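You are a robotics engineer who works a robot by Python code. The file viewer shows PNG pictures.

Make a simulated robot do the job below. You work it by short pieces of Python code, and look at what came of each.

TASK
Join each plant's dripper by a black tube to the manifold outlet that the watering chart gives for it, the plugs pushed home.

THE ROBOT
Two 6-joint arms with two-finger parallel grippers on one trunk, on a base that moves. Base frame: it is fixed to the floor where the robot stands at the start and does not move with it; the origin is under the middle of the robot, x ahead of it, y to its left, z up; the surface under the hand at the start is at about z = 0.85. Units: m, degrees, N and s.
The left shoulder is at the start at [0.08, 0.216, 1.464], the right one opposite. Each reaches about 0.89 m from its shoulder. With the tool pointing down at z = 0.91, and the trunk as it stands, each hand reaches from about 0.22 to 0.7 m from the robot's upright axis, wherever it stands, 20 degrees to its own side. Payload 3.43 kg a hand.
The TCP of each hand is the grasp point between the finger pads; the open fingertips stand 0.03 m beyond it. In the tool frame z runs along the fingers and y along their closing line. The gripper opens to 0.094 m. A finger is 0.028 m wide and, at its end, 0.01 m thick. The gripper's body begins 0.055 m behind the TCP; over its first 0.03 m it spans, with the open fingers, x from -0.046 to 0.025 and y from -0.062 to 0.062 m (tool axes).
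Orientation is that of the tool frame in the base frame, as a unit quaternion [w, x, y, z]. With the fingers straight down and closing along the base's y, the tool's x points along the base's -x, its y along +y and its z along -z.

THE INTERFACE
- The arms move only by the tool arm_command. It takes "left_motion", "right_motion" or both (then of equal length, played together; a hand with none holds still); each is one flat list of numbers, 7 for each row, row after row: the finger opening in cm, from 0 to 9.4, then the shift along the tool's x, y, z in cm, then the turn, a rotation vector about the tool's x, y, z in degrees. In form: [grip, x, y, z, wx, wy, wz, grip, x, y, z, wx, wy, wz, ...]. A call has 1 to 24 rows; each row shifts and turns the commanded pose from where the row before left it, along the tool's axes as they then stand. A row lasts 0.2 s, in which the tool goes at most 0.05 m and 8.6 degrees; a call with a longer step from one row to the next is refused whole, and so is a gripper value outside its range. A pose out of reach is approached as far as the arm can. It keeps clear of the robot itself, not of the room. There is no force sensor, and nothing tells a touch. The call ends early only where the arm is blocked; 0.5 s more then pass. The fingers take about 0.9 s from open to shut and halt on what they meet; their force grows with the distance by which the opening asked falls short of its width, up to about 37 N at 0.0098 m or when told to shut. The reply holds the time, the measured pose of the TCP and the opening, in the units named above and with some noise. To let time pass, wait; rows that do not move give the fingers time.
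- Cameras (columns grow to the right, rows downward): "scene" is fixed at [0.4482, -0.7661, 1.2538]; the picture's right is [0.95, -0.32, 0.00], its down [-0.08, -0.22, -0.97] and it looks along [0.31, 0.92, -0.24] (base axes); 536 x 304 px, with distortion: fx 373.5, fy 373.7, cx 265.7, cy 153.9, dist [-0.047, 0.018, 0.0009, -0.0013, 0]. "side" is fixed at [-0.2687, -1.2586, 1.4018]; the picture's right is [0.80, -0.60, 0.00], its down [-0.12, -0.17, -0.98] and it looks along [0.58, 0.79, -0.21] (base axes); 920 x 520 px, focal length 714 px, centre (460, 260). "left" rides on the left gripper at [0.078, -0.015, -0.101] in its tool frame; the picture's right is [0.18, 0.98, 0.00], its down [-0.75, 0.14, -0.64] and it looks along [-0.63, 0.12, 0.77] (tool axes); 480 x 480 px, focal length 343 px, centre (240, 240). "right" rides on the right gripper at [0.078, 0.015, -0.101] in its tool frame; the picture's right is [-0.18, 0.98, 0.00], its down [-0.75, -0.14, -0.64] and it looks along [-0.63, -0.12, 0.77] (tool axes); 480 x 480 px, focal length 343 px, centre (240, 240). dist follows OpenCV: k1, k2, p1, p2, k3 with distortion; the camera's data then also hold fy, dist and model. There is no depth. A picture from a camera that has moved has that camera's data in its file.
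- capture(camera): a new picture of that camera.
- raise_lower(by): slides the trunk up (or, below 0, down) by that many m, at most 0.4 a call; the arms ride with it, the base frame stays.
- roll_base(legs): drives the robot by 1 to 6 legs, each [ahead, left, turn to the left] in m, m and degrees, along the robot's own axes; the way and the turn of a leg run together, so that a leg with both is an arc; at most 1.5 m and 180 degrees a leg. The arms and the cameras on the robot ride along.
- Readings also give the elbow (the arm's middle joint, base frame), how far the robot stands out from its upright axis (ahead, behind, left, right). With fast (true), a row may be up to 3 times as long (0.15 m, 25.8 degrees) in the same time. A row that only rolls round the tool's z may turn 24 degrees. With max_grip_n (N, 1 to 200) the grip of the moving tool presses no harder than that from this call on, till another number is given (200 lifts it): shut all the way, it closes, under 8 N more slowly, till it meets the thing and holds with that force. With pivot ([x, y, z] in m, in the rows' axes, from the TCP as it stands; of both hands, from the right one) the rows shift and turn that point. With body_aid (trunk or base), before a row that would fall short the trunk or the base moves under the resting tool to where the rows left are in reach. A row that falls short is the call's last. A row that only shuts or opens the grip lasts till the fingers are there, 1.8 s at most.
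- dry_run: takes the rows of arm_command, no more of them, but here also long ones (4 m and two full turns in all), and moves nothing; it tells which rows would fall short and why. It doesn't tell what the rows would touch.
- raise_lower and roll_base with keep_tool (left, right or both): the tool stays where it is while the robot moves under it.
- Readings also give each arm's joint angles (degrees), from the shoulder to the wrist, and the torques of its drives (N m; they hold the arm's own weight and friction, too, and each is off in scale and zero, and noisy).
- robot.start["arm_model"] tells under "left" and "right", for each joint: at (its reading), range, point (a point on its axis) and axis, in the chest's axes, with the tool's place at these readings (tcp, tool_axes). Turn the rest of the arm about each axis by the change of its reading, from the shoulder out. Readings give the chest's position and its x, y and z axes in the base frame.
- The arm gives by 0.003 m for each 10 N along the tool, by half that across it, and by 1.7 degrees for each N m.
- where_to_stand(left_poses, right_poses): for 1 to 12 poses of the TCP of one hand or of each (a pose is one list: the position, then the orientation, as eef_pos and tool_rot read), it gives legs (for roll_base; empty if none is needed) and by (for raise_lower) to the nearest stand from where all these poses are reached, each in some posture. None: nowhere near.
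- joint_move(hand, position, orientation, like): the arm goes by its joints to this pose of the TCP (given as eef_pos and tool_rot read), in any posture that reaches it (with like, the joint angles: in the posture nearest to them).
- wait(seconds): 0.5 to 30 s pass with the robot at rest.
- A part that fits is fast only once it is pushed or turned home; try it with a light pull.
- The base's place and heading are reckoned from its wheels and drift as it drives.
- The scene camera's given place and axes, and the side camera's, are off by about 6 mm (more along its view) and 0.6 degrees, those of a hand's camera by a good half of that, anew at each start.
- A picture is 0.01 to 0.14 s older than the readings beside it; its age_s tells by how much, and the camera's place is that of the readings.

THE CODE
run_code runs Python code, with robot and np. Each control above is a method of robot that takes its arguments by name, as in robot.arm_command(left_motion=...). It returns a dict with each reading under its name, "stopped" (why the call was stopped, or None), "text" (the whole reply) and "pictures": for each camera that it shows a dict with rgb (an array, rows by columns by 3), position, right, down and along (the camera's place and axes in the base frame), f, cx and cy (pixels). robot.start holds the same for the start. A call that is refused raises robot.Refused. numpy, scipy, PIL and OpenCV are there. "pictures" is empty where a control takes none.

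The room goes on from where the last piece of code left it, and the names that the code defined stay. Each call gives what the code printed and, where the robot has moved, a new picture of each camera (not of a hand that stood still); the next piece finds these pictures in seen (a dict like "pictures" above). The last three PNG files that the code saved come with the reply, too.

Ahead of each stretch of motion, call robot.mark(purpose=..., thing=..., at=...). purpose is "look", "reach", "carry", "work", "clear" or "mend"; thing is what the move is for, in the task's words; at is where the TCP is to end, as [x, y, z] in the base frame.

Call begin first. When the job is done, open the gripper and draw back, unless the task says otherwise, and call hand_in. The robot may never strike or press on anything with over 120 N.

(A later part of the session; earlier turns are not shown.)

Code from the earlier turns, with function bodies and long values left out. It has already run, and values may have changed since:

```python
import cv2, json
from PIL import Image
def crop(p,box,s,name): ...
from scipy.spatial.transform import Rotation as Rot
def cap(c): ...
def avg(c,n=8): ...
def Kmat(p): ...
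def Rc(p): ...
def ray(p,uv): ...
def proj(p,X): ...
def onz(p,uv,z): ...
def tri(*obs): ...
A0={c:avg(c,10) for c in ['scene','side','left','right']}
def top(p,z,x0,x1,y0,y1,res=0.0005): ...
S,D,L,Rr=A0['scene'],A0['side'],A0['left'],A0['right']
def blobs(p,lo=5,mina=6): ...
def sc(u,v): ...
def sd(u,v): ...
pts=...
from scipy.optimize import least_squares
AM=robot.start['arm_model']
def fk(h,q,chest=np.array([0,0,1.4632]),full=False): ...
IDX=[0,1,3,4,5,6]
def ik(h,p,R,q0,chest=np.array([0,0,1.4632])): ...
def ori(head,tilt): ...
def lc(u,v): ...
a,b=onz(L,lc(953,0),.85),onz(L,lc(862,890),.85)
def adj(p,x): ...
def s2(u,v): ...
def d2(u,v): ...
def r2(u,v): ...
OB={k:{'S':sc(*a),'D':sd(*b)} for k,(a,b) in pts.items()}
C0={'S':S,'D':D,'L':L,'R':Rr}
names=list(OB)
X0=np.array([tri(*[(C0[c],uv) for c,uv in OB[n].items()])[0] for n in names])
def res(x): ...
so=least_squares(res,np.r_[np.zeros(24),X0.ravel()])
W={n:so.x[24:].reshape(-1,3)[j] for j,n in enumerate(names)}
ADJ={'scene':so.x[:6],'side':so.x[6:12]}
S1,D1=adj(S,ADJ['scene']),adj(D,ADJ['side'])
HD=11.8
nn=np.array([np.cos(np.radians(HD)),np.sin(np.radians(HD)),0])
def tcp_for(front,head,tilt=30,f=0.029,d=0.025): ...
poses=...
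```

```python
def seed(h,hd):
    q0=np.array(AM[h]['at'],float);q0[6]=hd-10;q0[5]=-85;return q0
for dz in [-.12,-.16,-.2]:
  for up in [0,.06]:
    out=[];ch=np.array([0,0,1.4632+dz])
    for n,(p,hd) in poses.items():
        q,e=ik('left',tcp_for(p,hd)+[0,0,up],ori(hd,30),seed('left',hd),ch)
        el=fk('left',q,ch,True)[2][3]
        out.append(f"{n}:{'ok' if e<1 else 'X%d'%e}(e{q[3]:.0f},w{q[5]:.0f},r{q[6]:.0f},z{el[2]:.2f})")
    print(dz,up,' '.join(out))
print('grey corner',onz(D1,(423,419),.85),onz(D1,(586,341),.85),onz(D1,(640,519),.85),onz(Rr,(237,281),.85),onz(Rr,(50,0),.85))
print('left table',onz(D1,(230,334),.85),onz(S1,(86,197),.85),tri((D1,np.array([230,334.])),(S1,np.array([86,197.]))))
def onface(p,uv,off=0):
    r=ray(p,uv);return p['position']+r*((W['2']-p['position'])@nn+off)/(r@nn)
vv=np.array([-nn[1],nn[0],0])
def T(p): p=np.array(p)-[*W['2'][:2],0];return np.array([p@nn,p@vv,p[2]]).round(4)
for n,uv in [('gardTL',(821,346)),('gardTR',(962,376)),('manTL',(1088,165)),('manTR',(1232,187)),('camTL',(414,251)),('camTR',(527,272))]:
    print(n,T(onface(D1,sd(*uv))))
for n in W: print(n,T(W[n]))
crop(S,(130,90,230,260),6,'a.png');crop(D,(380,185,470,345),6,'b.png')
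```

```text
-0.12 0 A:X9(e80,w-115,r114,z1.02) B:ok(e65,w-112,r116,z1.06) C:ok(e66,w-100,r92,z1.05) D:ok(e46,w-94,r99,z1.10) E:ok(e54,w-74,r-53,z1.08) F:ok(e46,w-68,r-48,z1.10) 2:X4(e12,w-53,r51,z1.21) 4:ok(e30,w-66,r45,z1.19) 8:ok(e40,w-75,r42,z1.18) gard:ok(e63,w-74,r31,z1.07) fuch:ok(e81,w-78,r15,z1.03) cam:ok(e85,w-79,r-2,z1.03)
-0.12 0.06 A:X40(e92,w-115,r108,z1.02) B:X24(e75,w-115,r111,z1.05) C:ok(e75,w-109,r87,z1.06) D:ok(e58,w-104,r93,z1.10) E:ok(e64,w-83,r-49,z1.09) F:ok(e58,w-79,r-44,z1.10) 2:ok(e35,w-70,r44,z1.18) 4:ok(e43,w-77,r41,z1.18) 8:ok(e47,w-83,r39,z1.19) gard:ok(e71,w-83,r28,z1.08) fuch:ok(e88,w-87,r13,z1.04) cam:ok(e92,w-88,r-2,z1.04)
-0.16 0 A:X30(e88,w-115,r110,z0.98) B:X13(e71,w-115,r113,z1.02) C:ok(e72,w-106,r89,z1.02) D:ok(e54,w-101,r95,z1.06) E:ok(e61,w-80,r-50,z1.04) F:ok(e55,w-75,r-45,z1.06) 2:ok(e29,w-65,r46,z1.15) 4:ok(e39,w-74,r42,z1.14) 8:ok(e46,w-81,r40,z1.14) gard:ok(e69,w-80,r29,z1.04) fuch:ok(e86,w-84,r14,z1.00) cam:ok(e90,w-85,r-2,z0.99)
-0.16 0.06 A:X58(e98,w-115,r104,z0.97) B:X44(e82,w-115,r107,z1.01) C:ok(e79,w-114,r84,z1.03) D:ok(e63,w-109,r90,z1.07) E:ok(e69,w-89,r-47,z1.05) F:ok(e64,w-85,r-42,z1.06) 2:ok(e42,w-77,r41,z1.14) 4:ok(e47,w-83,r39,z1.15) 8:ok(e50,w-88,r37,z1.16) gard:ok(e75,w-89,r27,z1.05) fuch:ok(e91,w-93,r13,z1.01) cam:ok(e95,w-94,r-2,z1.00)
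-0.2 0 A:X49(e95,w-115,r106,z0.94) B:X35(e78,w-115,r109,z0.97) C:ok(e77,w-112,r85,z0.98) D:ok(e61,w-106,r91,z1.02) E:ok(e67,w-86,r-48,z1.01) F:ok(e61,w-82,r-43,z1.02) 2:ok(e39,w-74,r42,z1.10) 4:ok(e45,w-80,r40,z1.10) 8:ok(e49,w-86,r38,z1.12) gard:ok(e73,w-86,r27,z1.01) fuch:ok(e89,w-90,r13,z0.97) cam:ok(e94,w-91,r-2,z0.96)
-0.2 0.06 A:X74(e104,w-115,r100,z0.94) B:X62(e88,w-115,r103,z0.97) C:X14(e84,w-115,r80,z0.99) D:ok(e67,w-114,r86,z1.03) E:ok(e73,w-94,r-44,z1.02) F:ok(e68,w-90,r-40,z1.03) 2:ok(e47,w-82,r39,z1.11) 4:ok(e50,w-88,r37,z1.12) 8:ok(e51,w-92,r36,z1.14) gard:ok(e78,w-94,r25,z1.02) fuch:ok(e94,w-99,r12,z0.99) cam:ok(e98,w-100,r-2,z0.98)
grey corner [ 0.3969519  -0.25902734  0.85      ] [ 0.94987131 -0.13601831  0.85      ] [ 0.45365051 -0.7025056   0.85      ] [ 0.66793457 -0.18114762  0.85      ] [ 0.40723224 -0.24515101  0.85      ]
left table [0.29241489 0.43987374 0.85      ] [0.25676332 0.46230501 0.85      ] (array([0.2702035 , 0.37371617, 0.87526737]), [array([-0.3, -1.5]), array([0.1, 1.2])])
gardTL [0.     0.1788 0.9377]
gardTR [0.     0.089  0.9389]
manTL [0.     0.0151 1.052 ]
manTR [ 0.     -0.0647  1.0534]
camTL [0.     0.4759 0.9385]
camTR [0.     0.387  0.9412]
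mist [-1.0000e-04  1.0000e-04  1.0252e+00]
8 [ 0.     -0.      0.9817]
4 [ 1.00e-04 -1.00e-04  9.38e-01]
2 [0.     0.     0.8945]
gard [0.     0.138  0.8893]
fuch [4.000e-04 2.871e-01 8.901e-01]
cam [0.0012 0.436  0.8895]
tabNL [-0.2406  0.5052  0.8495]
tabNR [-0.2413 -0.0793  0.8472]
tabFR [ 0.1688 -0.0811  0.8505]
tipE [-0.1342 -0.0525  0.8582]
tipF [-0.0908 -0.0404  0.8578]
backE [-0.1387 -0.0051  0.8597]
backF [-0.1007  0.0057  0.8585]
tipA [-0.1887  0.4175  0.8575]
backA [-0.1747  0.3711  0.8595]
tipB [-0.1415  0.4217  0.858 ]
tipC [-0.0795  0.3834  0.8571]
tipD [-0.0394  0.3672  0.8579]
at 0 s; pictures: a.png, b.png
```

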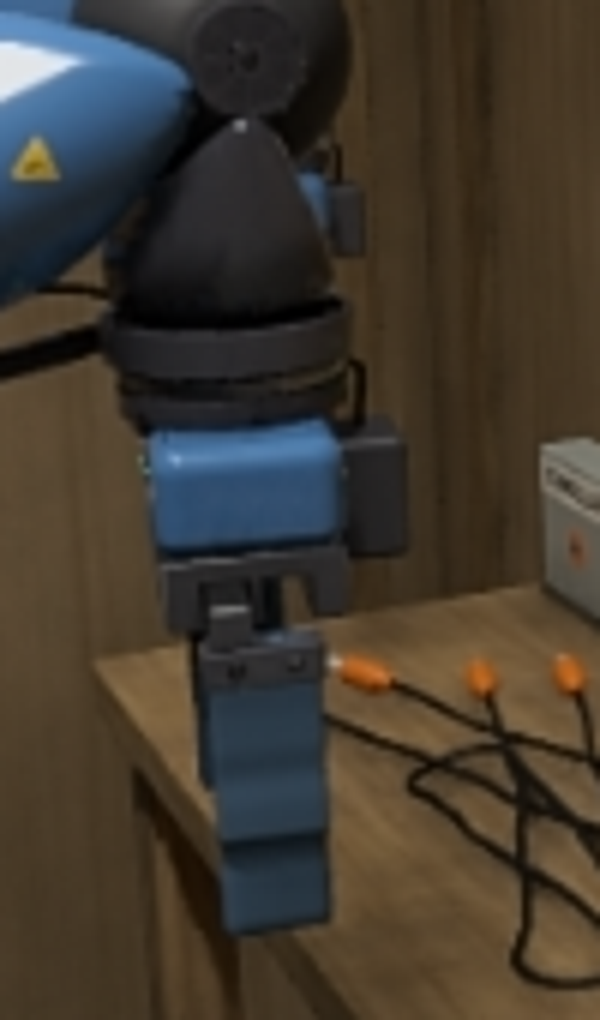

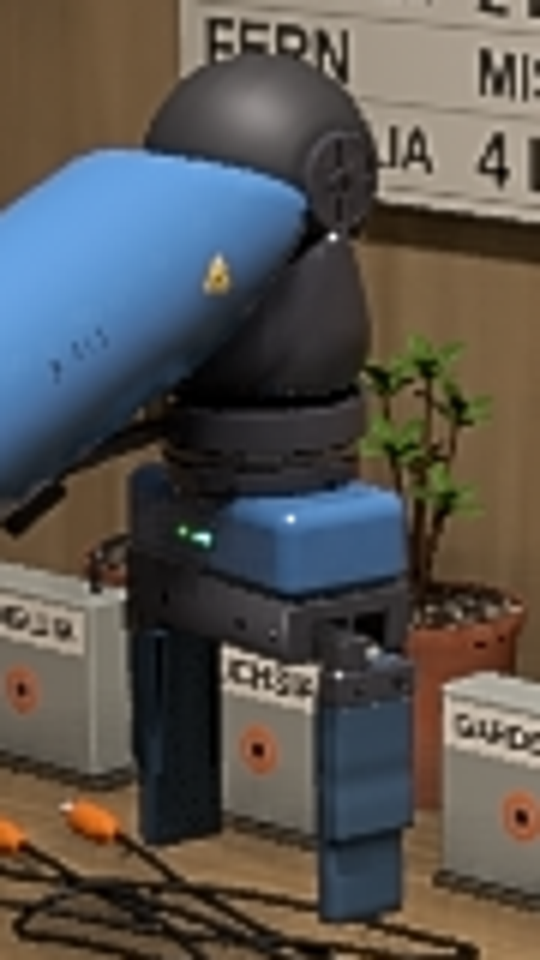

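```python
from scipy.interpolate import PchipInterpolator
from scipy.spatial.transform import RotationSpline, Slerp
def q2R(q): return Rot.from_quat([q[1],q[2],q[3],q[0]]).as_matrix()
def R2q(R): q=Rot.from_matrix(R).as_quat();return [q[3],q[0],q[1],q[2]]
ST=dict(robot.start)
CMD={h:[np.array(ST[h+'_eef_pos'],float),q2R(ST[h+'_tool_rot']),9.4] for h in['left','right']}
def meas(h,r=None):
    r=r or ST;return np.array(r[h+'_eef_pos'],float),q2R(r[h+'_tool_rot'])
def curve(h,wps):
    # wps: list of (p,R,grip); dense smooth curve from the commanded pose
    ps=[CMD[h][0]]+[np.array(w[0],float) for w in wps];Rs=[CMD[h][1]]+[w[1] for w in wps];gs=[CMD[h][2]]+[w[2] for w in wps]
    s=[0]
    for i in range(1,len(ps)):
        s.append(s[-1]+max(np.linalg.norm(ps[i]-ps[i-1])/.04,np.degrees(Rot.from_matrix(Rs[i-1].T@Rs[i]).magnitude())/7.3,1e-3))
    s=np.array(s)/s[-1]
    fp=PchipInterpolator(s,np.array(ps));fr=Slerp(s,Rot.from_matrix(np.array(Rs)))
    return lambda t:(fp(t),fr(t).as_matrix(),float(np.interp(t,s,gs)))
def ease(n,a=.25):
    t=(np.arange(n)+.5)/n;v=np.minimum(1,np.minimum(t,1-t)/a+.15);c=np.cumsum(v);return np.clip(c/c[-1],0,1)
def mkrows(h,c,n):
    p,R,_=CMD[h];rows=[]
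    for t in ease(n):
        p2,R2,g=c(t);rows.append([g,*(R.T@(p2-p)*100),*np.degrees(Rot.from_matrix(R.T@R2).as_rotvec())]);p,R=p2,R2
    return np.array(rows),[p,R,g]
def plan(vmax=4.2,wmax=8.,nmin=1,**hands):
    cs={h:curve(h,w) for h,w in hands.items()}
    for n in range(nmin,80):
        o={h:mkrows(h,cs[h],n) for h in cs}
        if all(np.linalg.norm(r[:,1:4],axis=1).max()<=vmax and np.linalg.norm(r[:,4:],axis=1).max()<=wmax for r,_ in o.values()): return o
def show(r):
    for h in['left','right']:
        p,R=meas(h,r);print(h,p.round(4),'err mm',((p-CMD[h][0])*1000).round(1),'deg',np.degrees(Rot.from_matrix(R@CMD[h][1].T).as_rotvec()).round(2),'open',r[h+'_opening'],'q',r[h+'_joint angles'])
    print('t',r['time'],'chest',r['chest position'],'stopped',r['stopped'])
def dry(**kw):
    o=plan(**kw);print(len(list(o.values())[0][0]),'rows');print(robot.dry_run(**{h+'_motion':o[h][0][:24].ravel().round(4).tolist() for h in o})['text'])
def go(extra={},**kw):
    global ST
    o=plan(**kw);n=len(list(o.values())[0][0])
    for i in range(0,n,24):
        r=robot.arm_command(**{h+'_motion':o[h][0][i:i+24].ravel().round(4).tolist() for h in o},**extra)
        if r['stopped']: break
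    for h in o: CMD[h]=o[h][1]
    ST=r;show(r)
    if r['stopped']: print(r['text'])
    return r
def hv(hd): return np.array([np.cos(np.radians(hd)),np.sin(np.radians(hd)),0])
hF=np.degrees(np.arctan2(*(W['tipF']-W['backF'])[[1,0]]));frontF=W['tipF']-.014*hv(hF)
gF=tcp_for(frontF,hF);print(hF,gF)
hovF=gF+[0,0,.11+.055]-.02*hv(hF)
lookL=np.array([.59,.215,1.075])
for h,p,R,hd in[('left',lookL,ori(-72,10),-72),('right',hovF,ori(hF,30),hF)]:
    q0=seed(h,hd)
    if h=='right':q0[6]=hd+10
    print(ik(h,p,R,q0))
dry(left=[(lookL,ori(-72,10),9.4)],right=[(hovF,ori(hF,30),4.0)])
```

```text
-66.0805531914509 [ 0.67589081 -0.08611675  0.88280848]
(array([   3.81295259,   27.89768295,    0.        ,   90.0483838 ,
         10.72611427, -115.        ,  -71.00960717]), np.float64(0.39195361142228907))
(array([-23.84461416,  43.85699298,   0.        ,  52.3398658 ,
       -30.13711034, -95.33841695,  86.81295889]), np.float64(4.634205200574085e-13))
12 rows
every row is in reach
at 0 s; pictures: scene, side
```

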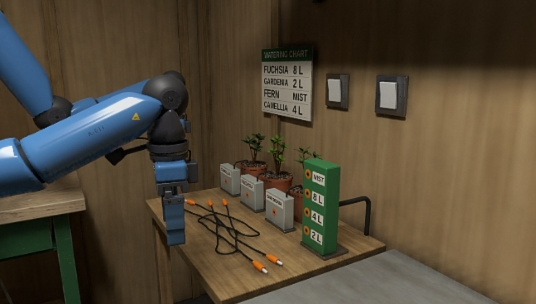

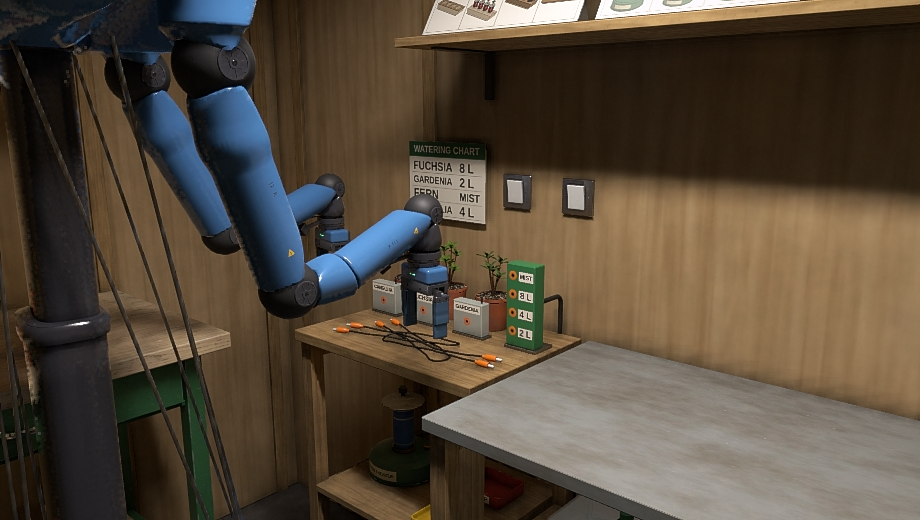

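```python
lookL=np.array([.605,.215,1.06])
robot.mark(purpose='reach',thing='plugs of the top black tube',at=hovF.round(3).tolist())
r=go(left=[(lookL,ori(-72,10),9.4)],right=[(hovF,ori(hF,30),4.0)])
V={}
def snap(tag,cams,n=5):
    for c in cams:
        p=avg(c,n);V[tag,c]=p
        if c in('left','right'): p['tcp']=meas(c);p['hand']=c
snap('h1',['left','right','scene','side'])
crop(V['h1','left'],(0,0,480,320),3,'a.png');crop(V['h1','right'],(0,0,480,320),3,'b.png')
```

```text
left [0.605  0.2143 1.0605] err mm [ 0.  -0.7  0.5] deg [-0.01 -0.05  0.13] open 0.0941 q [3.6, 29.2, 0.0, 85.1, 10.3, -111.3, -71.5]
right [ 0.6676 -0.0676  1.0467] err mm [-0.2  0.2 -1.1] deg [0.07 0.12 0.12] open 0.0453 q [-23.9, 43.9, 0.0, 52.3, -30.0, -95.3, 86.7]
t 3.4 chest [0.0003, -0.0005, 1.4632] stopped None
at 3 s; pictures: scene, right, left, side, a.png, b.png
```

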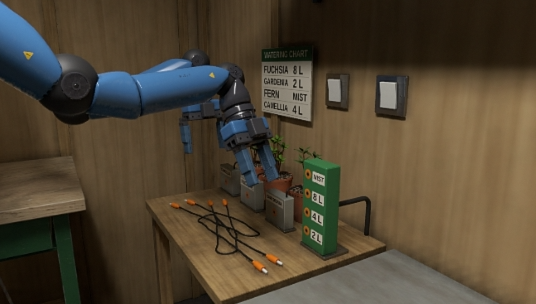

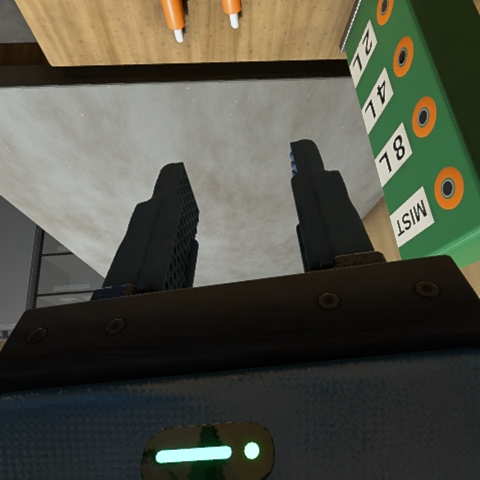

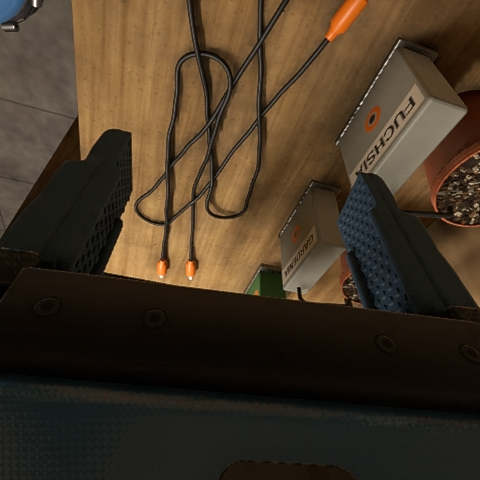

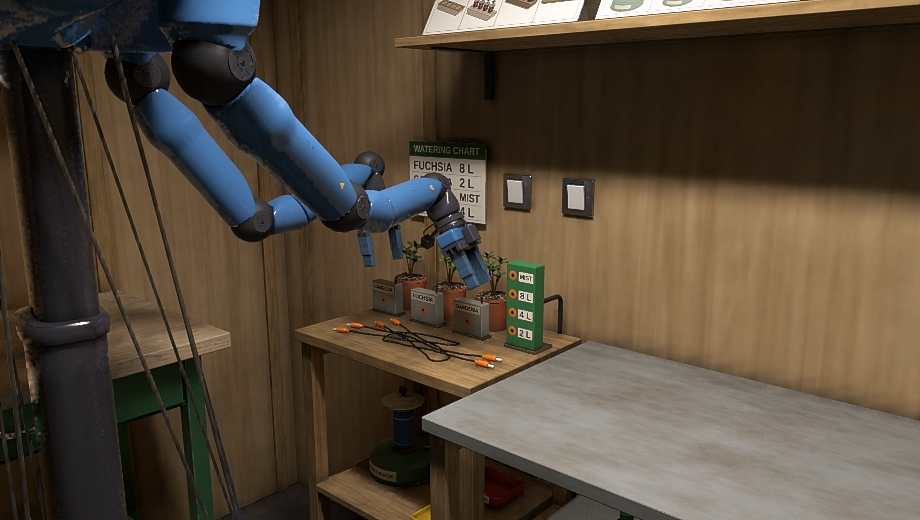

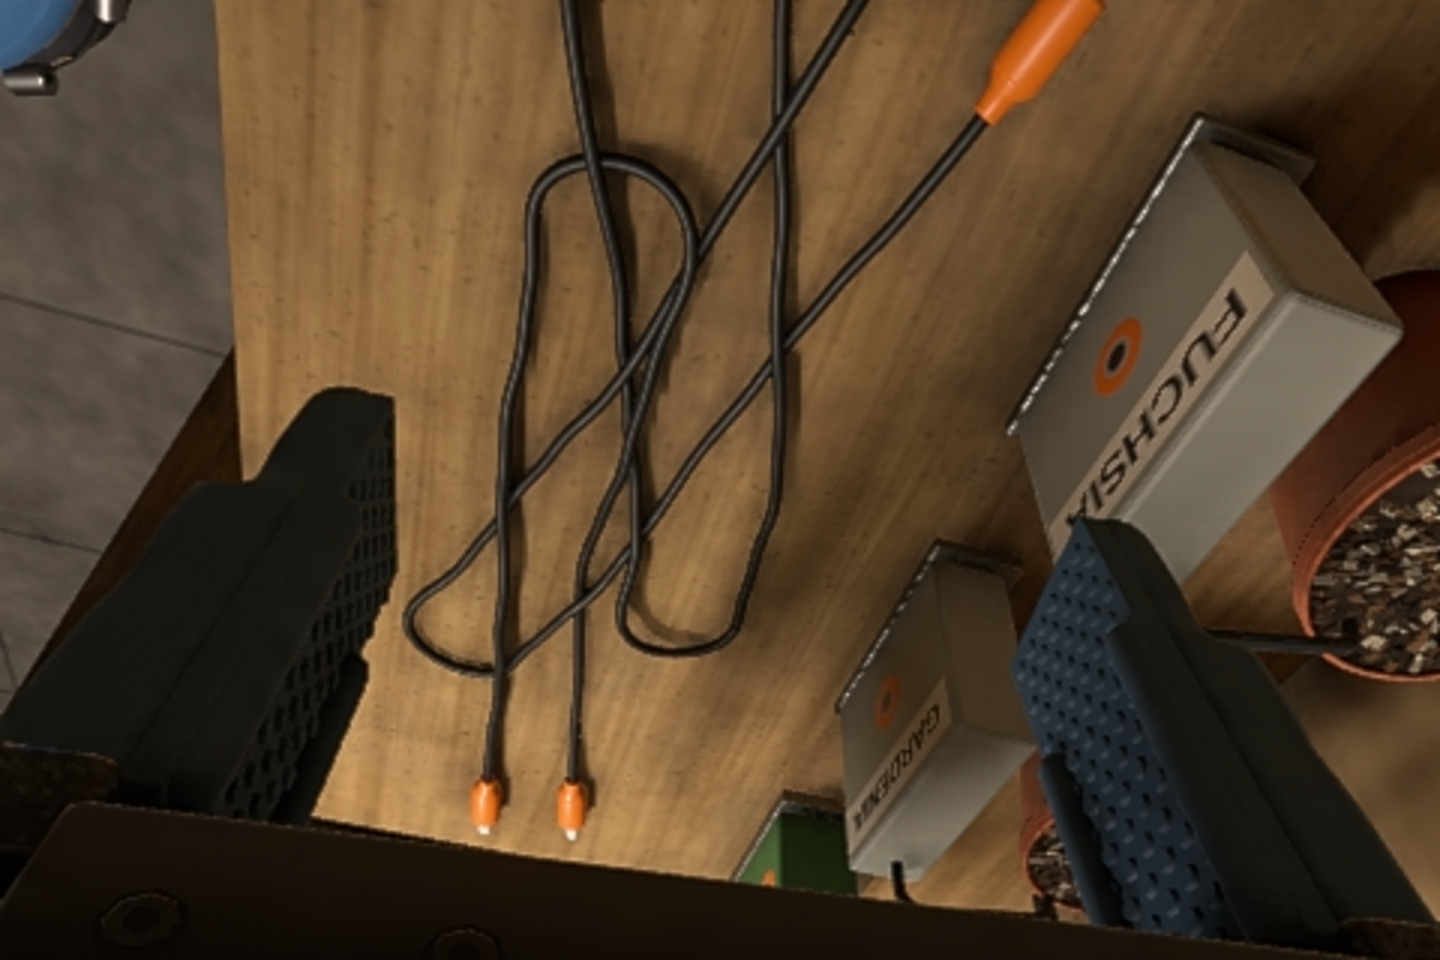

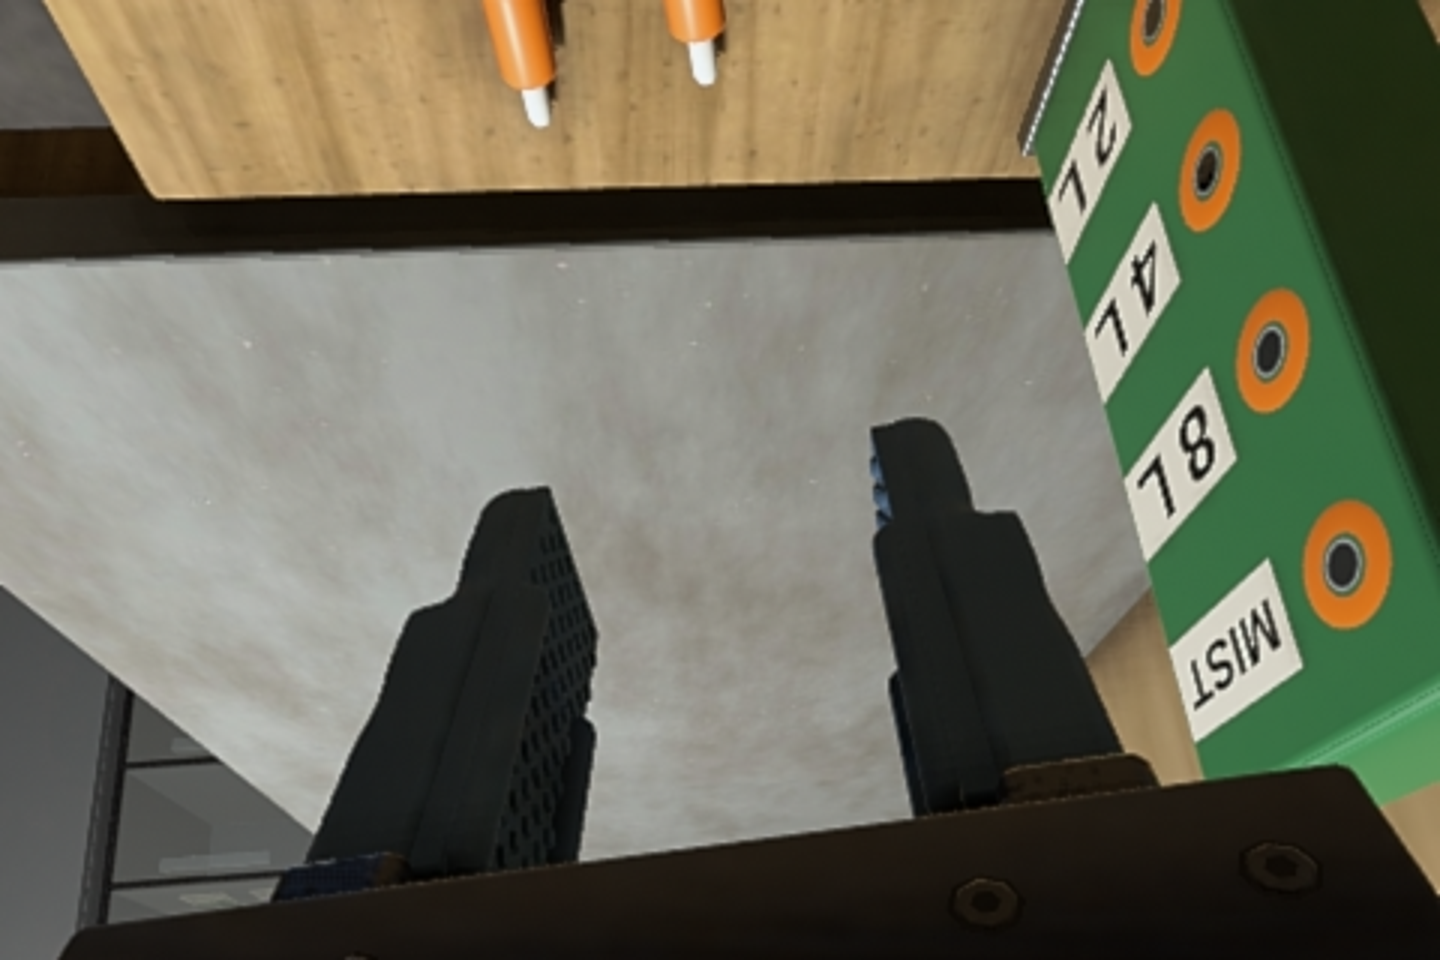

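```python
p=avg('left',16);V['h1','left']['rgb']=p['rgb']
g=(255*(p['rgb']/255.)**.6).astype(np.uint8)
crop(g,(160,10,290,150),9,'a.png');crop(g,(125,110,285,240),9,'b.png')
```

```text
at 3 s; pictures: a.png, b.png
```

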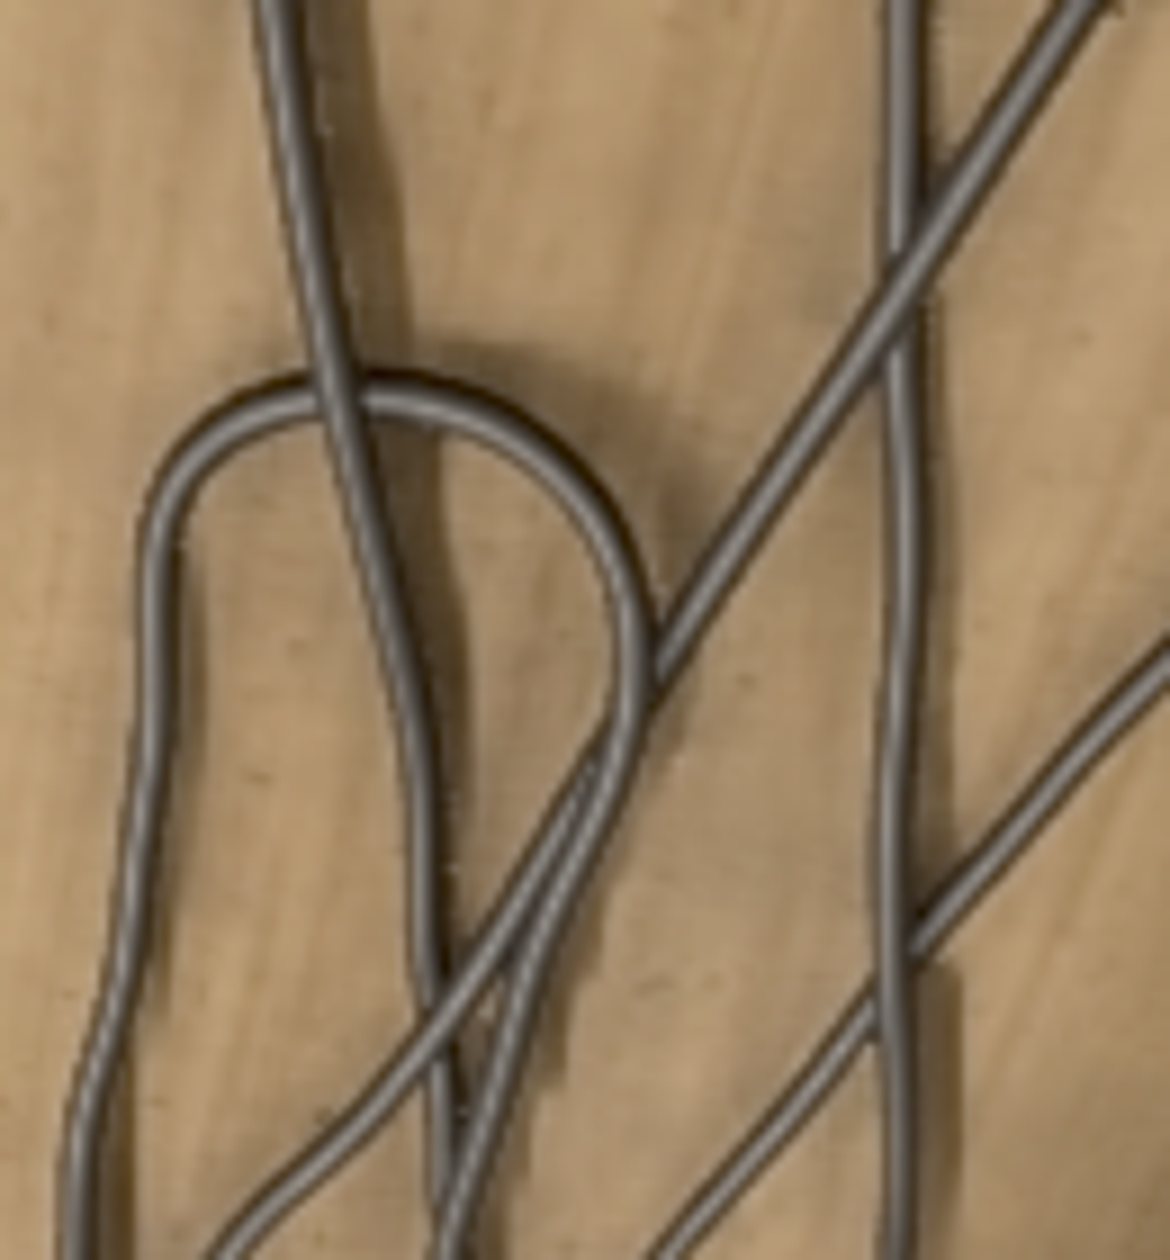

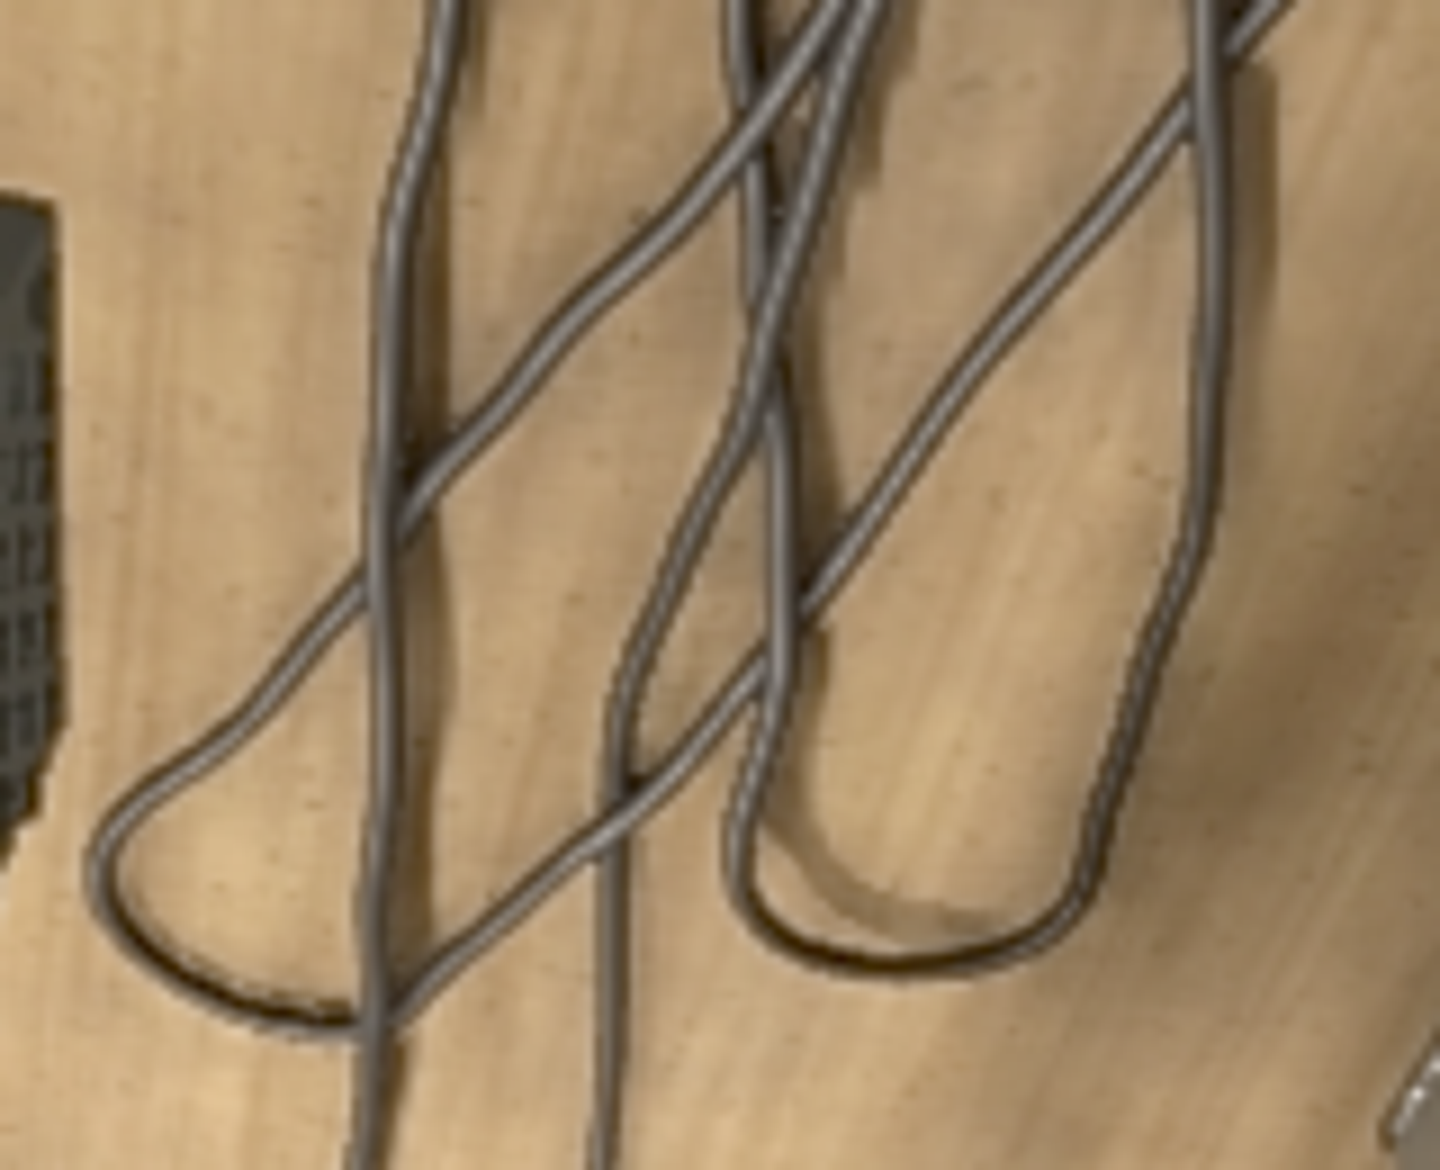

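```python
O2=np.array([*W['2'][:2],0])
def TW(u,v,z): return O2+u*nn+v*vv+np.array([0,0,z])
def topT(p,z=.854,u0=-.27,u1=.03,v0=-.1,v1=.52,res=.0004,grid=True):
    us=np.arange(u1,u0,-res);vs=np.arange(v1,v0,-res);U,Vv=np.meshgrid(us,vs,indexing='ij')
    X=O2+U.reshape(-1,1)*nn+Vv.reshape(-1,1)*vv+[0,0,z]
    uv=proj(p,X).reshape(*U.shape,2).astype(np.float32)
    uv[(((X-p['position'])@p['along'])<0.01).reshape(U.shape)]=-10
    im=cv2.remap(p['rgb'],uv[...,0],uv[...,1],cv2.INTER_CUBIC);im=(255*(im/255.)**.7).astype(np.uint8)
    if grid:
        for u in np.arange(-.25,u1,.05):
            for v in np.arange(-.1,v1,.05):
                c=(int((v1-v)/res),int((u1-u)/res));cv2.drawMarker(im,c,(0,255,255),cv2.MARKER_CROSS,6)
                if abs(u+.25)<1e-6: cv2.putText(im,'%.2f'%v,(c[0]-15,c[1]+18),0,.45,(0,255,255))
                if abs(v-.5)<1e-6: cv2.putText(im,'%.2f'%u,(c[0]+5,c[1]),0,.45,(0,255,255))
    return im
p=V['h1','left']
Image.fromarray(topT(p)).save('a.png')
def pl(pts): return np.array([onz(p,lc(*q),.855) for q in pts])
def ln(X): return np.linalg.norm(np.diff(X,axis=0),axis=1).sum()
EF=pl([(490,778),(500,660),(505,500),(515,390),(532,280),(537,200),(565,167),(610,160),(660,178),(692,230),(685,290),(650,370),(625,460),(585,560),(578,620),(573,778)])
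CD=np.vstack([[.618,.244,.855],pl([(860,0),(780,125),(700,250),(625,375),(520,490),(460,565),(410,610),(420,648),(480,672),(510,665),(590,595),(640,535),(700,455),(785,350),(880,240),(982,118)])])
AB=np.vstack([W['backA'],pl([(568,0),(592,160),(620,280),(628,400),(635,540),(622,610),(635,645),(680,652),(730,635),(775,510),(778,350),(782,125),(782,0)]),[.574,.2767,.855]])
print(ln(EF),ln(CD),ln(AB))
print(T(onz(p,lc(982,118),.859)),T(onz(p,lc(490,778),.859)),T(onz(p,lc(573,778),.859)))
```

```text
0.5970234563896564 0.5869743520746771 0.5963138128194043
[-0.0475  0.3215  0.859 ] [-0.1328 -0.0026  0.859 ] [-0.0956  0.0102  0.859 ]
at 3 s; pictures: a.png
```

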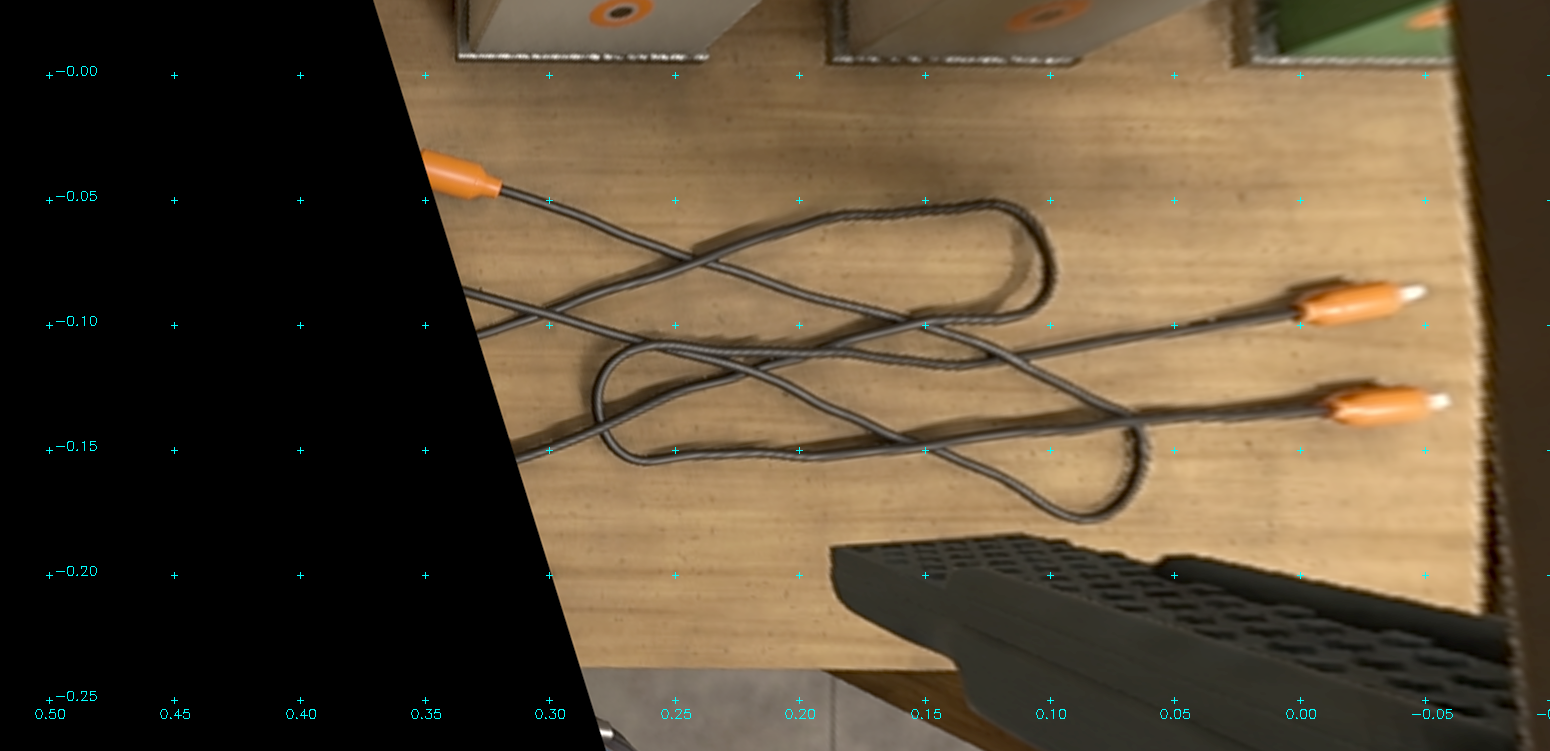

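```python
robot.mark(purpose='reach',thing='plug of the Gardenia tube',at=(hovF-[0,0,.11]).round(3).tolist())
r=robot.raise_lower(by=-0.11);ST=r
for h in CMD: CMD[h][0]=CMD[h][0]-[0,0,.11]
show(r)
snap('h2',['left','right','scene','side'])
crop(V['h2','left'],(0,0,480,320),3,'a.png');crop(V['h2','right'],(0,0,480,320),3,'b.png')
```

```text
left [0.6046 0.2146 0.9515] err mm [-0.4 -0.4  1.5] deg [-0.01 -0.05  0.13] open 0.0941 q [3.6, 29.3, 0.0, 85.1, 10.3, -111.4, -71.4]
right [ 0.6693 -0.0664  0.9376] err mm [ 1.5  1.4 -0.2] deg [ 0.11 -0.03  0.17] open 0.0401 q [-23.9, 44.0, 0.0, 52.2, -30.0, -95.3, 86.8]
t 5.2 chest [0.0008, -0.0001, 1.3525] stopped None
at 5 s; pictures: scene, right, left, side, a.png, b.png
```

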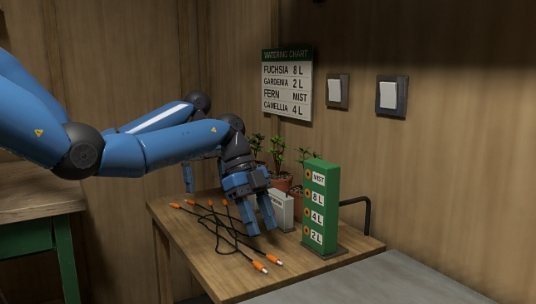

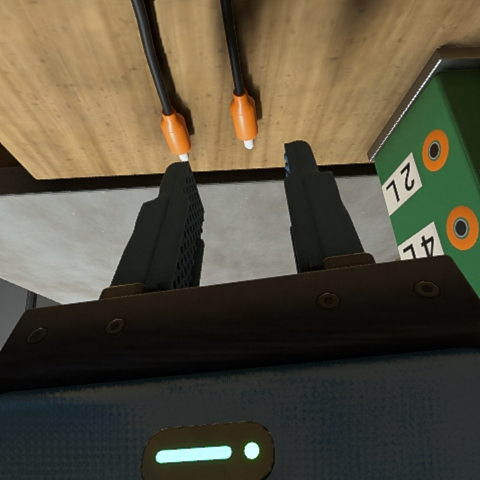

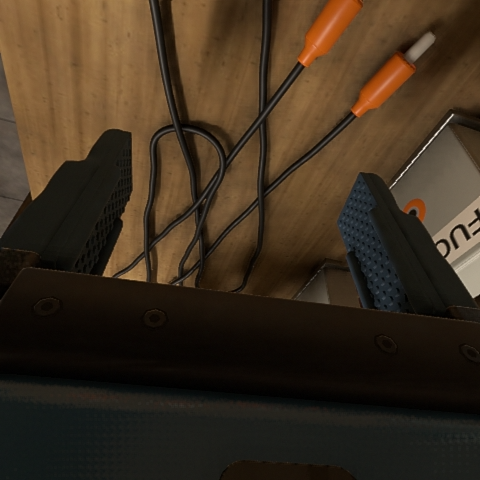

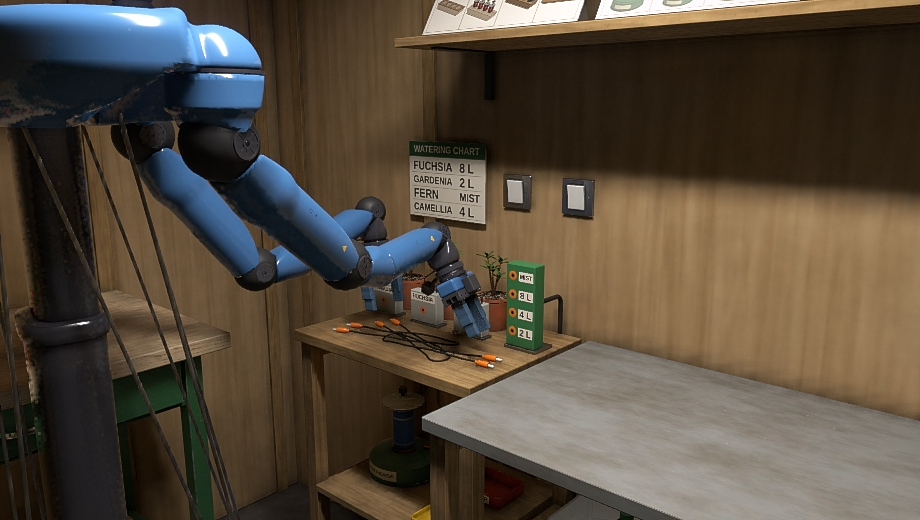

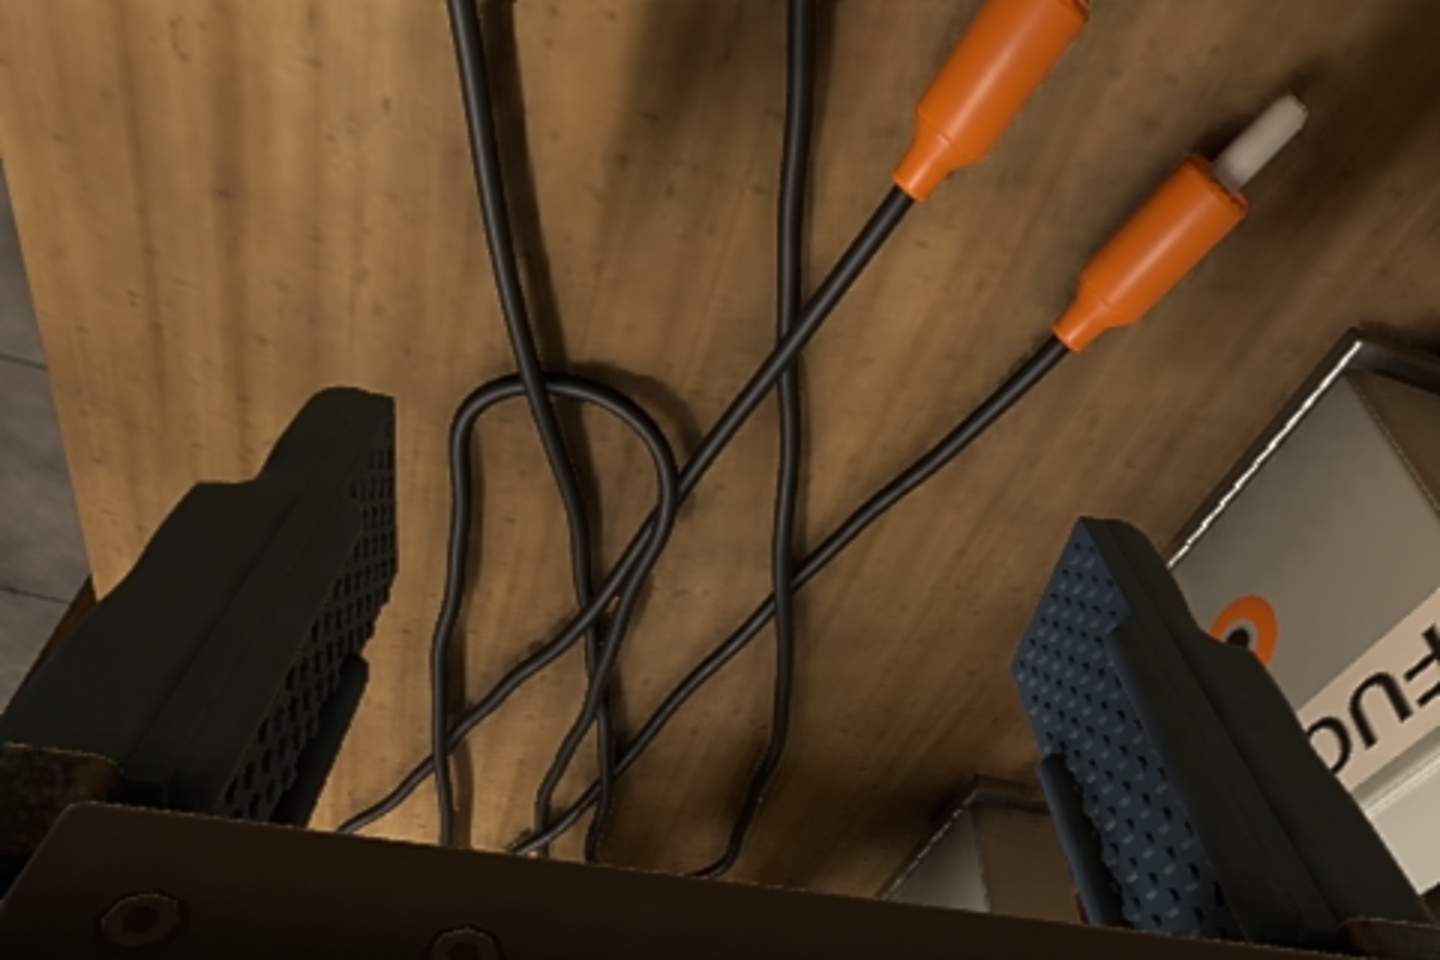

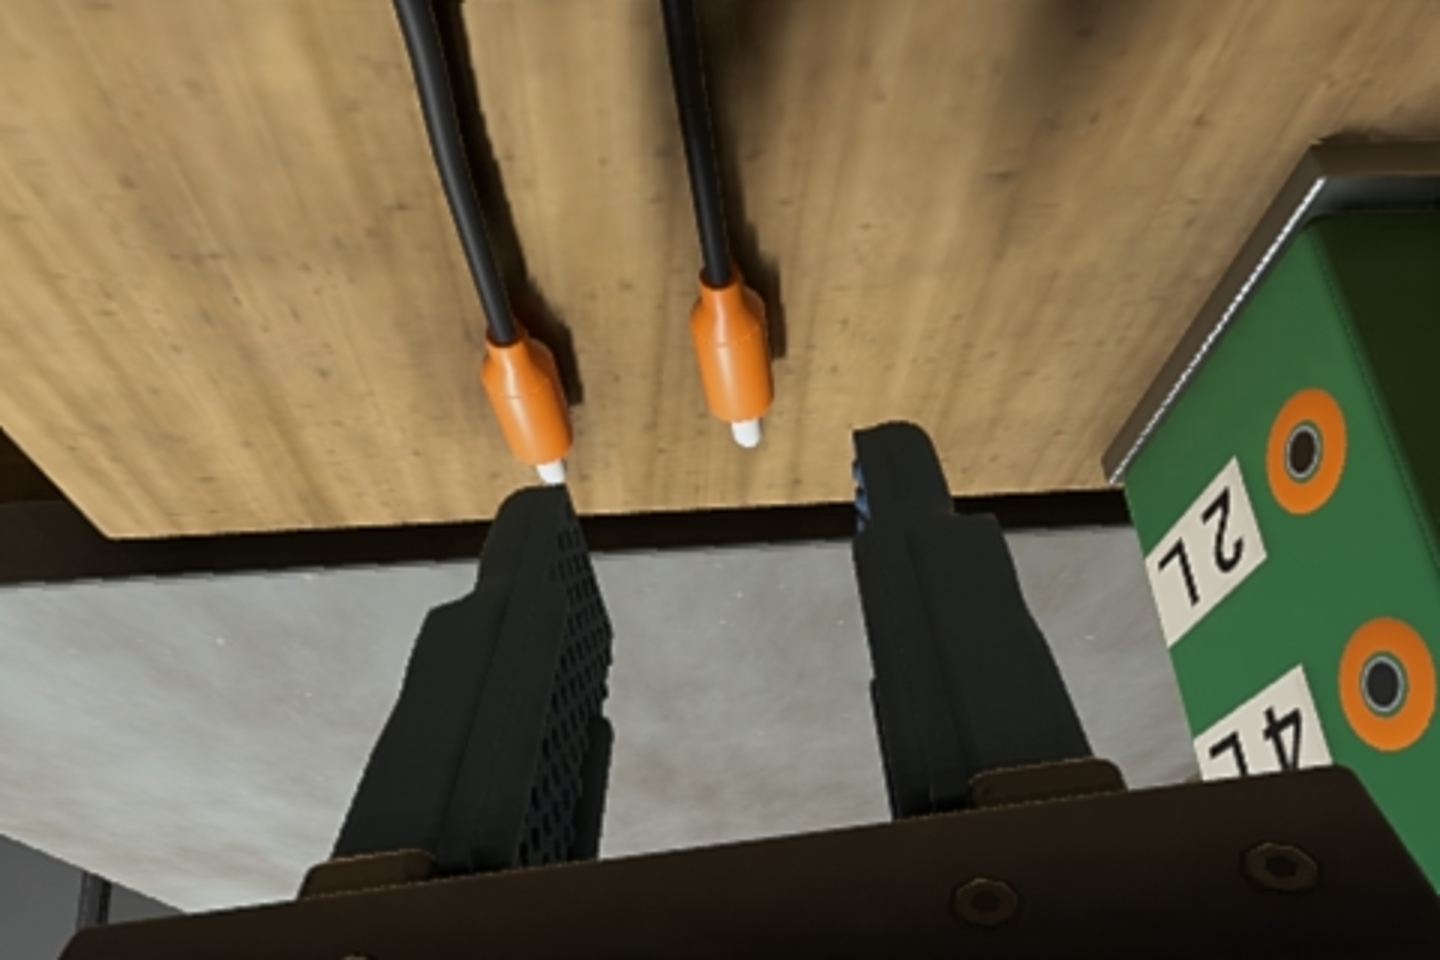

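```python
ps=[cap('right') for i in range(6)]
print(np.array([p['position'] for p in ps]),np.array([p['along'] for p in ps]))
print(robot.capture(camera='right').keys())
crop(V['h2','right'],(150,80,310,230),8,'a.png')
crop((255*(V['h2','left']['rgb']/255.)**.7).astype(np.uint8),(290,0,450,130),8,'b.png')
crop(V['h2','right'],(400,115,480,260),8,'c.png')
```

```text
[[0.634  0.0453 0.988 ]
 [0.634  0.0453 0.988 ]
 [0.634  0.0453 0.988 ]
 [0.634  0.0453 0.988 ]
 [0.634  0.0453 0.988 ]
 [0.634  0.0453 0.988 ]] [[ 0.2697 -0.8967 -0.351 ]
 [ 0.2697 -0.8967 -0.351 ]
 [ 0.2697 -0.8967 -0.351 ]
 [ 0.2697 -0.8967 -0.351 ]
 [ 0.2697 -0.8967 -0.351 ]
 [ 0.2697 -0.8967 -0.351 ]]
dict_keys(['stopped', 'text', 'taken', 'pictures'])
at 5 s; pictures: a.png, b.png, c.png
```

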